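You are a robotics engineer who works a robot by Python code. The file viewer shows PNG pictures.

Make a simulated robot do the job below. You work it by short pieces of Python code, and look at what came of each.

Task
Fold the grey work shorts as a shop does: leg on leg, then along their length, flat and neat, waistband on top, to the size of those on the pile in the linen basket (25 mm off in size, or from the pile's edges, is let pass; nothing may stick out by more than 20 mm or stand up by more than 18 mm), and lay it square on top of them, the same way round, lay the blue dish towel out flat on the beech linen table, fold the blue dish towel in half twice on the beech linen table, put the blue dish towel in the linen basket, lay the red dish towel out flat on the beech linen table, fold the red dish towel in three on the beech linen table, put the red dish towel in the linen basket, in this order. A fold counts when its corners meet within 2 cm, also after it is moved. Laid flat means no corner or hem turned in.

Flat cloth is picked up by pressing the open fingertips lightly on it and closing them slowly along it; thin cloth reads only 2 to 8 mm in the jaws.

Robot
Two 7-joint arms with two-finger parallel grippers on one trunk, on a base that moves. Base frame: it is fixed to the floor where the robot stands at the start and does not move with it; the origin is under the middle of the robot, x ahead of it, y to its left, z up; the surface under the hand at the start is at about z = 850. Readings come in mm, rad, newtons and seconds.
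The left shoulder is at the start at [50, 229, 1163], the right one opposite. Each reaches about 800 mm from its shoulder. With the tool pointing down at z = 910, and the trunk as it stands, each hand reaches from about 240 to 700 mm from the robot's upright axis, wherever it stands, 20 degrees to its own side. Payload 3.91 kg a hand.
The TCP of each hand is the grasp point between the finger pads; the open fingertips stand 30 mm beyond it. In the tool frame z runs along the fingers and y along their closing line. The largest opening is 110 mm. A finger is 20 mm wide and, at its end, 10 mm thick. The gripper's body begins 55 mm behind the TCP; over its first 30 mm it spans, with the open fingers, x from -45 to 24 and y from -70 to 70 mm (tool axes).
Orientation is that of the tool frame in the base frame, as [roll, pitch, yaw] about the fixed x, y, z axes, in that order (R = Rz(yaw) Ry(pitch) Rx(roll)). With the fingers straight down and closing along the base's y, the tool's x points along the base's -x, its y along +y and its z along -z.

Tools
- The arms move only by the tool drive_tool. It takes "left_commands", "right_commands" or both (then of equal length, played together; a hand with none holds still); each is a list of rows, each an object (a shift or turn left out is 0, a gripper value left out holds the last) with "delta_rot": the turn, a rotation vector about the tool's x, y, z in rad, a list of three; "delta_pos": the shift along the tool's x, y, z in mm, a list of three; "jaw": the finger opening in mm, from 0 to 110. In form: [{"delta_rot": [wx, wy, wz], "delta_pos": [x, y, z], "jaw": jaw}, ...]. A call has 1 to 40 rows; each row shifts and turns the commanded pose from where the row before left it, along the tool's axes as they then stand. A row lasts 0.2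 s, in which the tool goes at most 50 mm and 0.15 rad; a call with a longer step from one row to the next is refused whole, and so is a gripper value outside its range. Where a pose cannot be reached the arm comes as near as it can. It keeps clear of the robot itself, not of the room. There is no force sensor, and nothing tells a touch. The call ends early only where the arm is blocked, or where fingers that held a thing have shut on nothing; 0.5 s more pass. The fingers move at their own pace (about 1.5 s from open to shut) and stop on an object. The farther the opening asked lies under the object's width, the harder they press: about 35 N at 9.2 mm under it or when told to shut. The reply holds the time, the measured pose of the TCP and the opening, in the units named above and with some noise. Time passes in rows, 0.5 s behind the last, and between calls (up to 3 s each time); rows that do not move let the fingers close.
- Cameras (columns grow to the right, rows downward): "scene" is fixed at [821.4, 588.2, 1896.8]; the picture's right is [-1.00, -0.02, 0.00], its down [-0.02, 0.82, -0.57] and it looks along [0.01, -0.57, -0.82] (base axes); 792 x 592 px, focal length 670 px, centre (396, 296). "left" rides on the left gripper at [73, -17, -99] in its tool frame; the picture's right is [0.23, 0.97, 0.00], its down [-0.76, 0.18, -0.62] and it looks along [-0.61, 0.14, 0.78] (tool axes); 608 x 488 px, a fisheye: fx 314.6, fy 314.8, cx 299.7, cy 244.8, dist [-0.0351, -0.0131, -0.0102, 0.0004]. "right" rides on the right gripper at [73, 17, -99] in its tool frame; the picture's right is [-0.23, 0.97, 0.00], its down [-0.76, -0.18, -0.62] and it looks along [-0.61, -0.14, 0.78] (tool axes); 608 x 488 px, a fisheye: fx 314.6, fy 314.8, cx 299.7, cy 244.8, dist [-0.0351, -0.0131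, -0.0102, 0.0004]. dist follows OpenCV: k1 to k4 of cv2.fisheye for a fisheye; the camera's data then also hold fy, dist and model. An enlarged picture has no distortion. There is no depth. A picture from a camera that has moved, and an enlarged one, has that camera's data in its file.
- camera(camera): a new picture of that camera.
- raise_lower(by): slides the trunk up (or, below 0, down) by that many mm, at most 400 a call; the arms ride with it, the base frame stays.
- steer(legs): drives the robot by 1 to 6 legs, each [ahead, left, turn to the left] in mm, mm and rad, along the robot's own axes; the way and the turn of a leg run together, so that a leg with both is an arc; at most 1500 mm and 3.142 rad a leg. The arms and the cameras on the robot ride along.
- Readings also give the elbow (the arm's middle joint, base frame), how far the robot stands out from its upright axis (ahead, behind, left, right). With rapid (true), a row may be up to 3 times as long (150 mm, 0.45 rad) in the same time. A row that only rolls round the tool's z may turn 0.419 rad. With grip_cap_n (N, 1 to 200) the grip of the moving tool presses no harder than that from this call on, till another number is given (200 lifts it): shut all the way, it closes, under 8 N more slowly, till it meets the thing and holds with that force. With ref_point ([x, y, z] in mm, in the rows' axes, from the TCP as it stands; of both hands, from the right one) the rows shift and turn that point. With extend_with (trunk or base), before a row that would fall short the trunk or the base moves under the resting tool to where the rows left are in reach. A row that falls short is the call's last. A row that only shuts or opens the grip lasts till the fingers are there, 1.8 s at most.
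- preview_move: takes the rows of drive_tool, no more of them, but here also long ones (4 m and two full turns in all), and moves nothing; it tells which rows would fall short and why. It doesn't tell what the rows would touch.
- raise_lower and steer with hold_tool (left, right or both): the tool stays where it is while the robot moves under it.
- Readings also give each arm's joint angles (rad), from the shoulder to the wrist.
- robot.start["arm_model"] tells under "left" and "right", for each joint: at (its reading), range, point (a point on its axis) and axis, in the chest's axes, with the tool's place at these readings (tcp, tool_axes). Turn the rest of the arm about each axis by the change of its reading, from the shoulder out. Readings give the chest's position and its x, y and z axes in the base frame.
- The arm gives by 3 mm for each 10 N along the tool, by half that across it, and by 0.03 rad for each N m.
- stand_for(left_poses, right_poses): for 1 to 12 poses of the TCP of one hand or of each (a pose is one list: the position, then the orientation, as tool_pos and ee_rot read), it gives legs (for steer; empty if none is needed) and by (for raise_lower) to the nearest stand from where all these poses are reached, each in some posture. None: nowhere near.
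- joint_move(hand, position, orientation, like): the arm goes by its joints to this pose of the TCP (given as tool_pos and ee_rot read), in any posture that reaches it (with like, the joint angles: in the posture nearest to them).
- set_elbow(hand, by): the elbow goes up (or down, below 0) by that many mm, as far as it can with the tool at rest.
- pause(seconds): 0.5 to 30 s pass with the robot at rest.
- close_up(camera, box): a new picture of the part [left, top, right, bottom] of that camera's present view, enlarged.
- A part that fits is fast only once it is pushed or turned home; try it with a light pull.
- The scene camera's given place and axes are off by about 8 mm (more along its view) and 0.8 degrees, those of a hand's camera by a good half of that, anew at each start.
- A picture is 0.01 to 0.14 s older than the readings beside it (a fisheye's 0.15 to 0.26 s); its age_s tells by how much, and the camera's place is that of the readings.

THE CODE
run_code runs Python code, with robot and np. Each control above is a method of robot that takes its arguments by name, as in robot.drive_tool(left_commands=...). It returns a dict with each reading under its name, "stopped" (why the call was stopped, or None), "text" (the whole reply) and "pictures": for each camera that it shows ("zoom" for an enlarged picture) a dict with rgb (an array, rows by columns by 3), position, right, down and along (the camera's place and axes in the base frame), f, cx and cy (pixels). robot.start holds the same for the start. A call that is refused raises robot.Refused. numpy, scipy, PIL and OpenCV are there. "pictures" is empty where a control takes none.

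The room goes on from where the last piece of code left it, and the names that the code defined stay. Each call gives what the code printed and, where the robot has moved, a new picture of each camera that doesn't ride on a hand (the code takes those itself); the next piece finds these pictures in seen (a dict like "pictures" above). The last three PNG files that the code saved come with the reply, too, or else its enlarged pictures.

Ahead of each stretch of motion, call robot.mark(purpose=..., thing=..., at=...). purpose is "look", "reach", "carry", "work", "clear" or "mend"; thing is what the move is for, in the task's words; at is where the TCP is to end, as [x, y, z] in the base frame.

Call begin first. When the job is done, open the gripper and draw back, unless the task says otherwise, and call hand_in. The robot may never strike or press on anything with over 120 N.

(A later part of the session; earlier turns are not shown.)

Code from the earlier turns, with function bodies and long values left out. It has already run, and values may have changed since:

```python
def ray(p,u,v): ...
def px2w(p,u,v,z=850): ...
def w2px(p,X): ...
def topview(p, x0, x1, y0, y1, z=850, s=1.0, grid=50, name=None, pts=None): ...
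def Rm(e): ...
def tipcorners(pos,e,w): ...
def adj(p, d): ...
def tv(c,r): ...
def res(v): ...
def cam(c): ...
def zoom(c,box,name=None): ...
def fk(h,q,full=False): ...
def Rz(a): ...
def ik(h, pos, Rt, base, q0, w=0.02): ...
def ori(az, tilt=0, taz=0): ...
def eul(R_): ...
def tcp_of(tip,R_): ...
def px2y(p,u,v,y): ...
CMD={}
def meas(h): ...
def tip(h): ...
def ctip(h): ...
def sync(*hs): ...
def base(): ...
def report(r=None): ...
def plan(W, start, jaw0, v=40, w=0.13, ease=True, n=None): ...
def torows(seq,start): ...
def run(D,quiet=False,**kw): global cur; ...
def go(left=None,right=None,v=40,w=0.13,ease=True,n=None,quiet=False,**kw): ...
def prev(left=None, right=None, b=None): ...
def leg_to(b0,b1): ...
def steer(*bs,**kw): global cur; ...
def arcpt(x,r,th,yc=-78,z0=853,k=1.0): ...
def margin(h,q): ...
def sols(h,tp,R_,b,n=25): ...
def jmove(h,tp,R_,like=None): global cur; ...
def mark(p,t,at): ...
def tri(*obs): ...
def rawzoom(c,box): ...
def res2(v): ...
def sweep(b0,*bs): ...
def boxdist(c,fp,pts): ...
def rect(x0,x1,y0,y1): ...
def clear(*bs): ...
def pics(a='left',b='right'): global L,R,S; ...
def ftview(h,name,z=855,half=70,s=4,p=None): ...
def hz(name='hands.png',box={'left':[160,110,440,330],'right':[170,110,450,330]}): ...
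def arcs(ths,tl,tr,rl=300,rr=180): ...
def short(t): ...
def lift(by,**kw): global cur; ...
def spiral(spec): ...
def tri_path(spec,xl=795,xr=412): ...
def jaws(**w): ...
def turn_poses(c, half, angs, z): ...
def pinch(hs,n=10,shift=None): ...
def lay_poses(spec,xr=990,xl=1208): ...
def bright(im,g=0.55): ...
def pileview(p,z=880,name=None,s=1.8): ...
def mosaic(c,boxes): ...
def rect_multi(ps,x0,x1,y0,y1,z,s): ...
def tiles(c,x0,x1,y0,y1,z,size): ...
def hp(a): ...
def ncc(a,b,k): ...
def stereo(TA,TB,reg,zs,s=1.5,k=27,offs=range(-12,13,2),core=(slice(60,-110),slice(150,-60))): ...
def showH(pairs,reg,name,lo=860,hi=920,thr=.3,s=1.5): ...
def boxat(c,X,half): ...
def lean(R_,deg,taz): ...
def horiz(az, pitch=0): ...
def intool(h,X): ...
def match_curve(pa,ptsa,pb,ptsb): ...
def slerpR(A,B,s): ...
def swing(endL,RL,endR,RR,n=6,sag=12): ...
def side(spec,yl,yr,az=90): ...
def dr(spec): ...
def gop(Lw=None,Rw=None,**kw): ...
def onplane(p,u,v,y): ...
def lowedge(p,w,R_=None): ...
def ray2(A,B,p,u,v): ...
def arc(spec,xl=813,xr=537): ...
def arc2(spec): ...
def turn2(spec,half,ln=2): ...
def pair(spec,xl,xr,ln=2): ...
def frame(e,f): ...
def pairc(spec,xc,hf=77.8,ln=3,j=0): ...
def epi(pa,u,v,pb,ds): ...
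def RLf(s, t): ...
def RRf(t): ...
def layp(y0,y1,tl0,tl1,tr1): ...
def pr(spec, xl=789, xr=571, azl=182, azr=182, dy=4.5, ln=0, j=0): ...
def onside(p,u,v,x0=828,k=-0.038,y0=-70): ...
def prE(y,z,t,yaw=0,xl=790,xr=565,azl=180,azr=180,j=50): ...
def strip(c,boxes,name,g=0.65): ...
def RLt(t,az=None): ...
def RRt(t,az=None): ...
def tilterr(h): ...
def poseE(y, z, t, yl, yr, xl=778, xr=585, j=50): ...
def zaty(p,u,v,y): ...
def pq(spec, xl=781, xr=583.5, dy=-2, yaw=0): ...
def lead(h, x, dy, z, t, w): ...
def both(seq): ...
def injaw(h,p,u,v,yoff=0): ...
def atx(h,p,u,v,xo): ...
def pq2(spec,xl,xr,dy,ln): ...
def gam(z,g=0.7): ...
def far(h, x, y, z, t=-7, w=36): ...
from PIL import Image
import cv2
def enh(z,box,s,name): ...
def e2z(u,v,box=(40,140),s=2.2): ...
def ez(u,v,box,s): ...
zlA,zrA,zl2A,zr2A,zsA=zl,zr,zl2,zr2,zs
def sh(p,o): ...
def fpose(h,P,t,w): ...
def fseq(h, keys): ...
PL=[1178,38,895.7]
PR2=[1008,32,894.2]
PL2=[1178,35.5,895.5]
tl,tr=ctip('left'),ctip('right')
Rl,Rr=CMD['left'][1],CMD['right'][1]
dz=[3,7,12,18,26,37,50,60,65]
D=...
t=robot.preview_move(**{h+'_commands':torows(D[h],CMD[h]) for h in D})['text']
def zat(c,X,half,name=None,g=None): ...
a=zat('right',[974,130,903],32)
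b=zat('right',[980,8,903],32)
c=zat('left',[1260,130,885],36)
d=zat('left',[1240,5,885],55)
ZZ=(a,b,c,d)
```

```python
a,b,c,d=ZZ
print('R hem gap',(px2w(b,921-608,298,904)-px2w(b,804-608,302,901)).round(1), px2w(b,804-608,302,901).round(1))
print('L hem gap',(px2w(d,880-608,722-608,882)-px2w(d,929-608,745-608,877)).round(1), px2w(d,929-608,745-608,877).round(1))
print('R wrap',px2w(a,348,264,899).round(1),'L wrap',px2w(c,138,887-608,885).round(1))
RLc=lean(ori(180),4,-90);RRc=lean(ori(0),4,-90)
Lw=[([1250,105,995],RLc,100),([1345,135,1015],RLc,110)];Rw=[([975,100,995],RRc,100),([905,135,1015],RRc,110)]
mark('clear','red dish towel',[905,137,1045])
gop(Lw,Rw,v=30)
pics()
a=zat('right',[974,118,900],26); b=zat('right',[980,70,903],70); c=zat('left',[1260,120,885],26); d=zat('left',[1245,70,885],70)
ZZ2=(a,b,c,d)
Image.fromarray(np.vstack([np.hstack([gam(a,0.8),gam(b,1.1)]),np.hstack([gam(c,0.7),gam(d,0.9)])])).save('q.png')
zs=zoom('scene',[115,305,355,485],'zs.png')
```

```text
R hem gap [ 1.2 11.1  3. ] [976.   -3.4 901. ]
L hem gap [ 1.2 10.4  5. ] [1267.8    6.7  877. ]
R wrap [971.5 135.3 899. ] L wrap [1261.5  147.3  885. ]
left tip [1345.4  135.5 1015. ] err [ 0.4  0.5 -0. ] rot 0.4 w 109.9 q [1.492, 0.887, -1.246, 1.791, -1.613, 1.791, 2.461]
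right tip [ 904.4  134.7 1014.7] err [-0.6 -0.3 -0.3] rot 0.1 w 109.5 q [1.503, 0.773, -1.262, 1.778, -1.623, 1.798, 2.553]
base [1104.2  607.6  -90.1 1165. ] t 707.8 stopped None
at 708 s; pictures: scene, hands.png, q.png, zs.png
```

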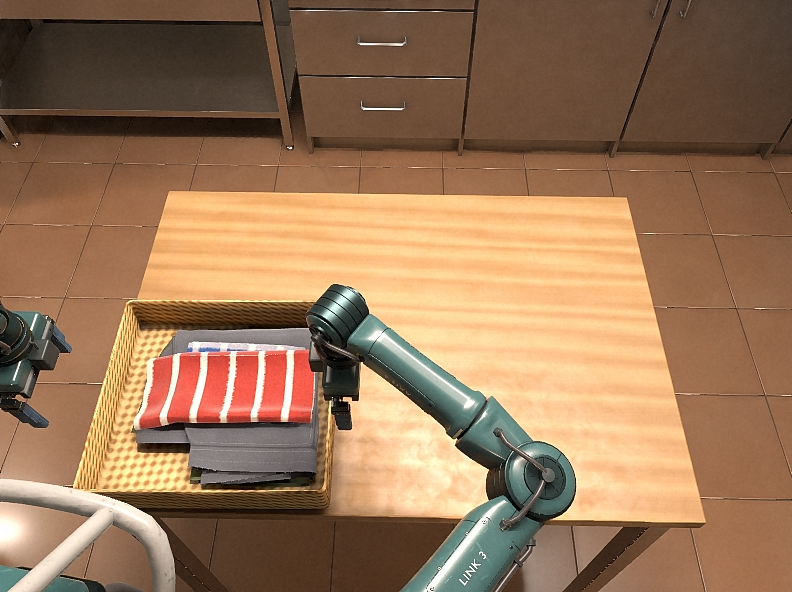

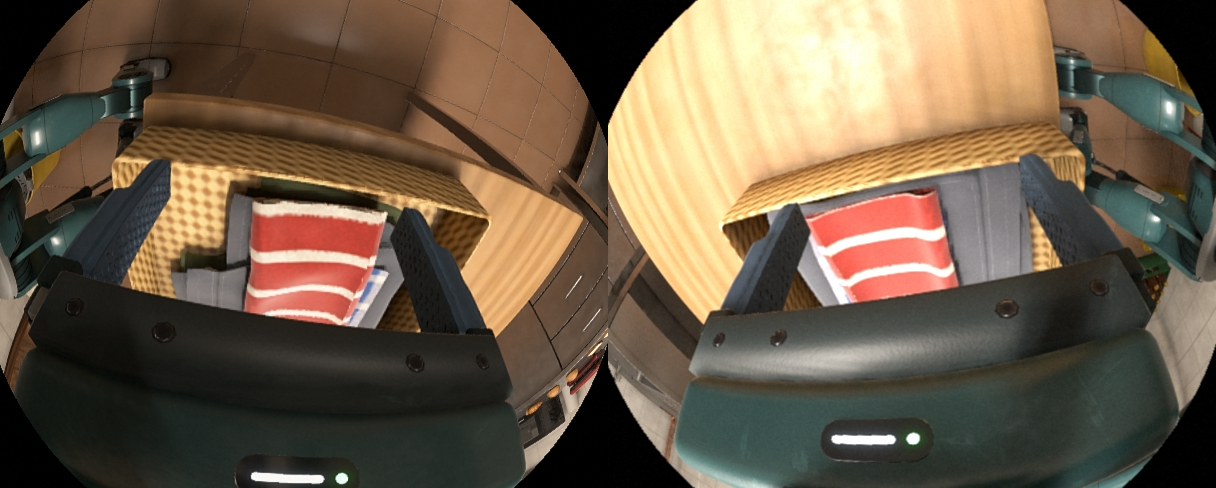

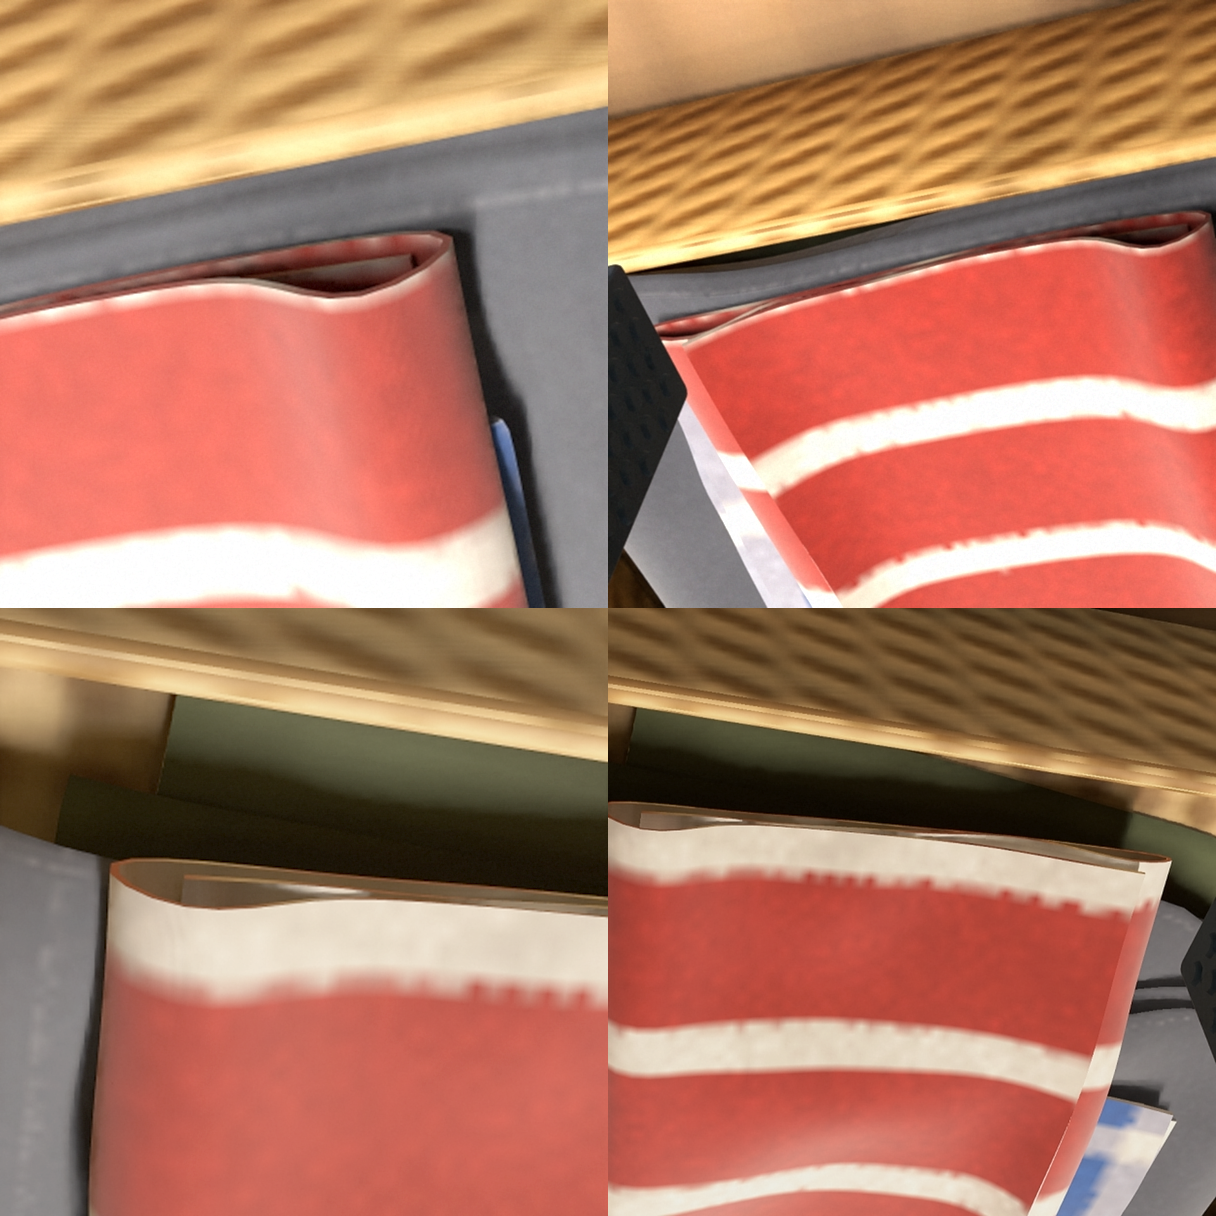

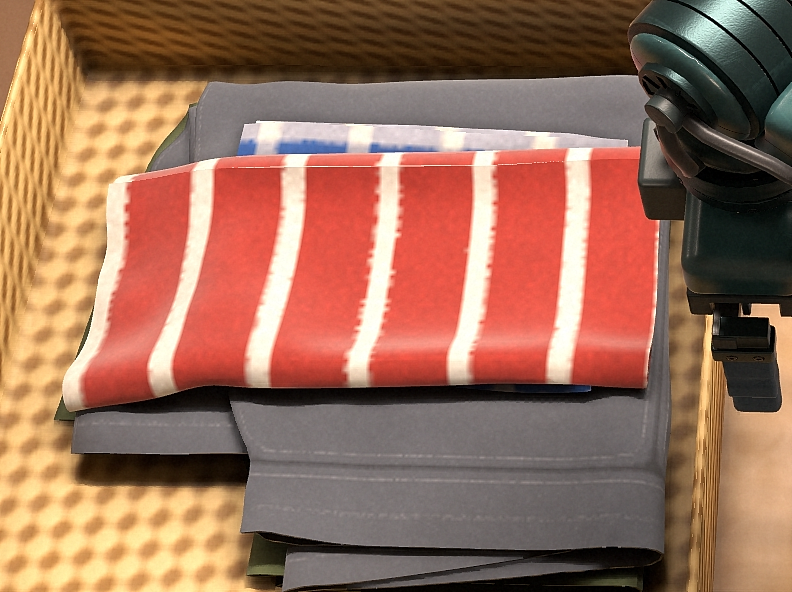

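```python
a,b,c,d=ZZ2
print('R inner gap',(px2w(a,412,254,901)-px2w(a,452,238,899)).round(1))
print('L inner gap',(px2w(c,184,876-608,887)-px2w(c,111,864-608,885)).round(1))
print('L hem',tri((d,1145-608,872-608),(ZZ[3],880-608,722-608)),'crease',tri((d,1171-608,858-608),(ZZ[3],929-608,745-608)))
print('L wrap',tri((c,111,864-608),(ZZ[2],138,887-608)),'R wrap',tri((a,452,238),(ZZ[0],348,264)))
e=zat('left',[1200,-12,898],22)
Image.fromarray(gam(e,1.0)).save('e.png')
df=np.abs(zs['rgb'].astype(float)-zsA['rgb'].astype(float)).mean(2)
Image.fromarray(np.clip(df*4,0,255).astype(np.uint8)).save('df.png')
Image.fromarray(robot.start['pictures']['scene']['rgb']).save('start.png')
```

```text
R inner gap [ 0.1 -4.9  2. ]
L inner gap [ 1.1 -9.2  2. ]
L hem (array([1269.3,   18.3,  886.6]), array([0.6, 0.6])) crease (array([1267.7,    6.3,  875.3]), array([0.3, 0.3]))
L wrap (array([1261.9,  147. ,  882.8]), array([1., 1.])) R wrap (array([972.5, 136.5, 891.6]), array([0.5, 0.5]))
at 708 s; pictures: e.png, df.png, start.png
```

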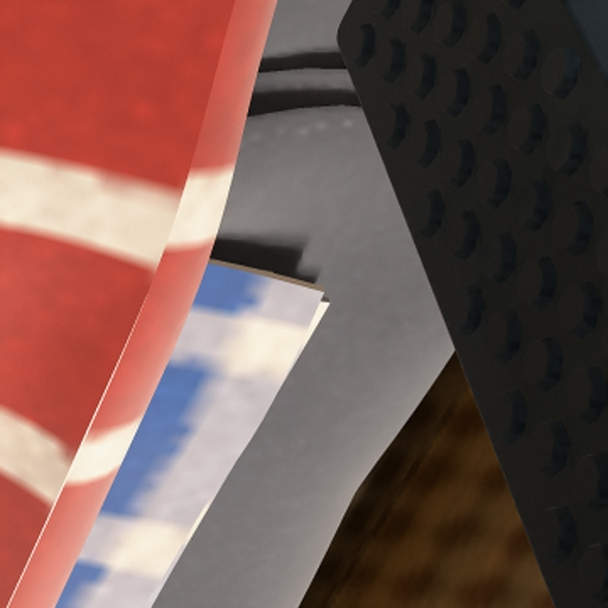

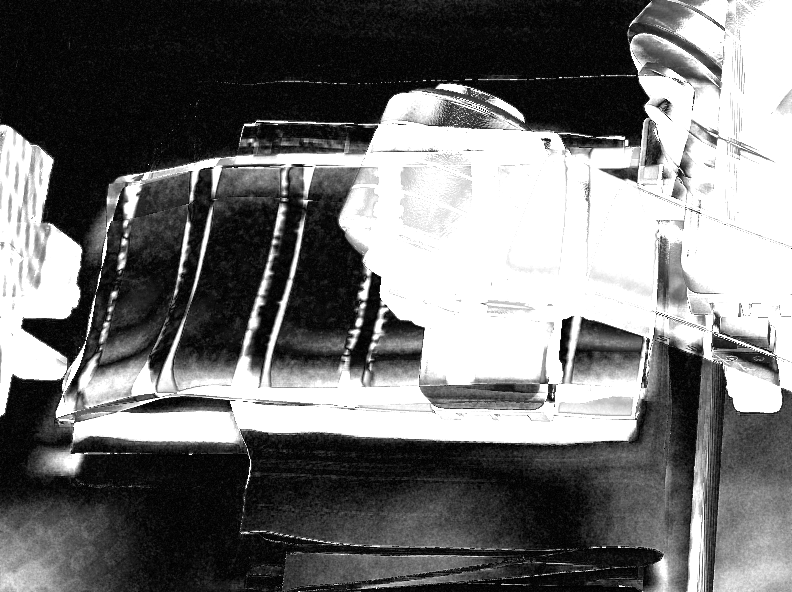

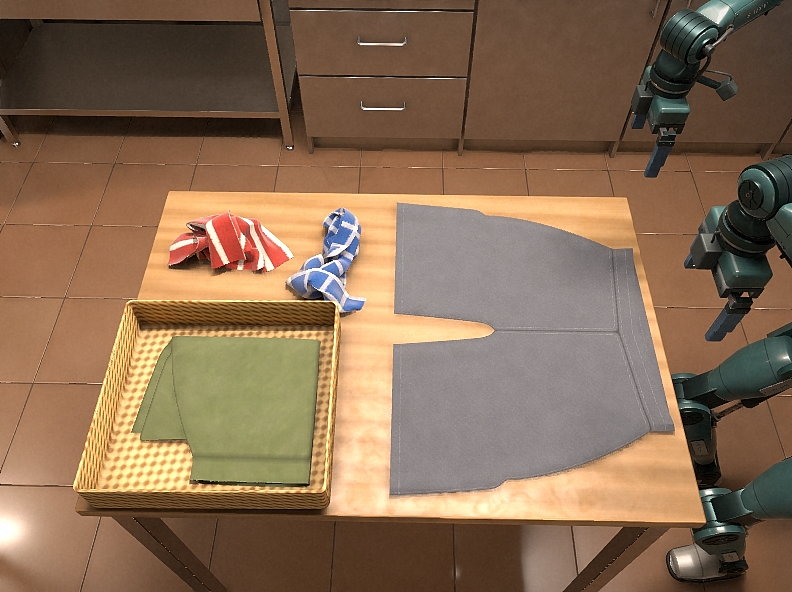

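```python
f=zat('left',[1267,18,881],16); g=zoom('scene',[138,348,178,378]); 
Image.fromarray(np.hstack([gam(f,0.9),cv2.resize(gam(g,1.2),(813,608))])).save('q.png')
im=cv2.resize(ZZ[3]['rgb'][70:190,220:340],None,fx=5,fy=5,interpolation=cv2.INTER_CUBIC);Image.fromarray(im).save('e.png')
print(f['position'],ZZ[3]['position'])
```

```text
[1417.701  155.005 1136.519] [1273.98    94.272 1083.881]
at 708 s; pictures: q.png, e.png
```

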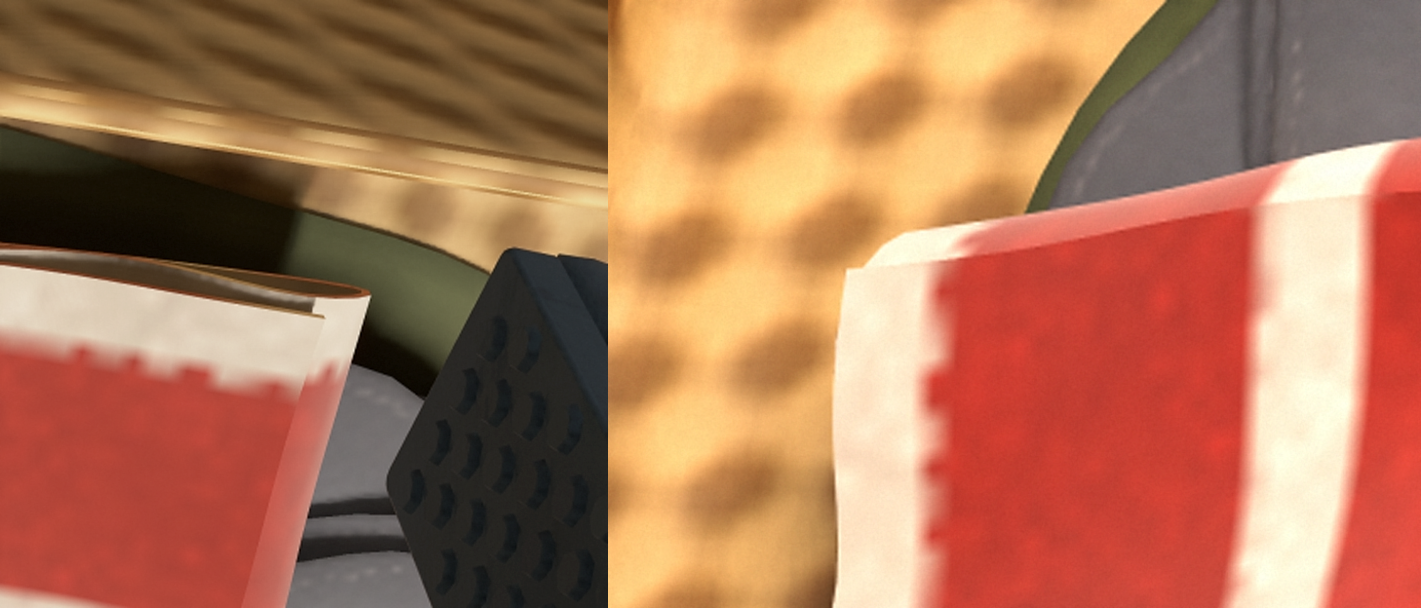

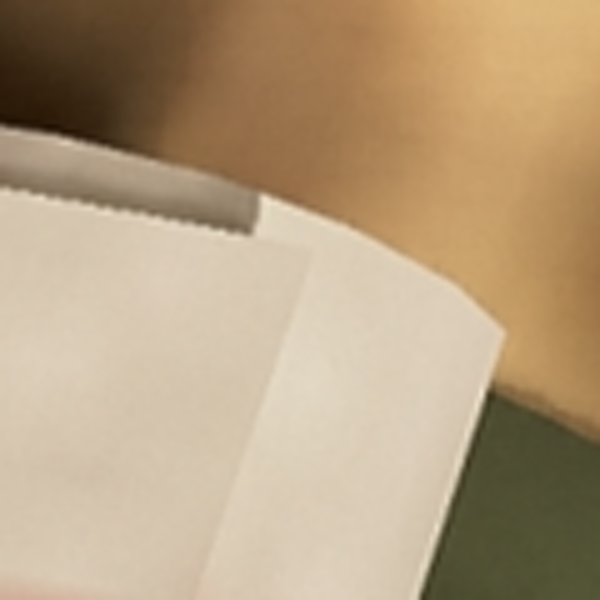

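```python
H,eh=tri((f,325,316),(ZZ[3],282,119.6)); C,ec=tri((f,371,295),(ZZ[3],321,136.4))
print(H,eh,C,ec,(H-C).round(1),np.linalg.norm(H-C).round(1))
s_=792/813
H2,_=tri((f,325,316),(g,(847-608)*s_,268*s_));C2,_=tri((f,371,295),(g,(903-608)*s_,233*s_));print((H2-C2).round(1),np.linalg.norm(H2-C2).round(1))
report()
```

```text
[1268.8   17.1  885.9] [0.1 0.1] [1267.9    6.9  876.7] [0.2 0.2] [ 0.9 10.2  9.2] 13.8
[ 0.9 10.2  9.5] 14.0
left tip [1345.4  135.5 1015. ] err [ 0.4  0.5 -0. ] rot 0.4 w 109.9 q [1.492, 0.887, -1.246, 1.791, -1.613, 1.791, 2.461]
right tip [ 904.4  134.7 1014.7] err [-0.6 -0.3 -0.3] rot 0.1 w 109.5 q [1.503, 0.773, -1.262, 1.778, -1.623, 1.798, 2.553]
base [1104.2  607.6  -90.1 1165. ] t 707.8 stopped None
at 708 s; pictures: none, as the robot has not moved
```

Request:
hand_in()

```text
Handed in.
```

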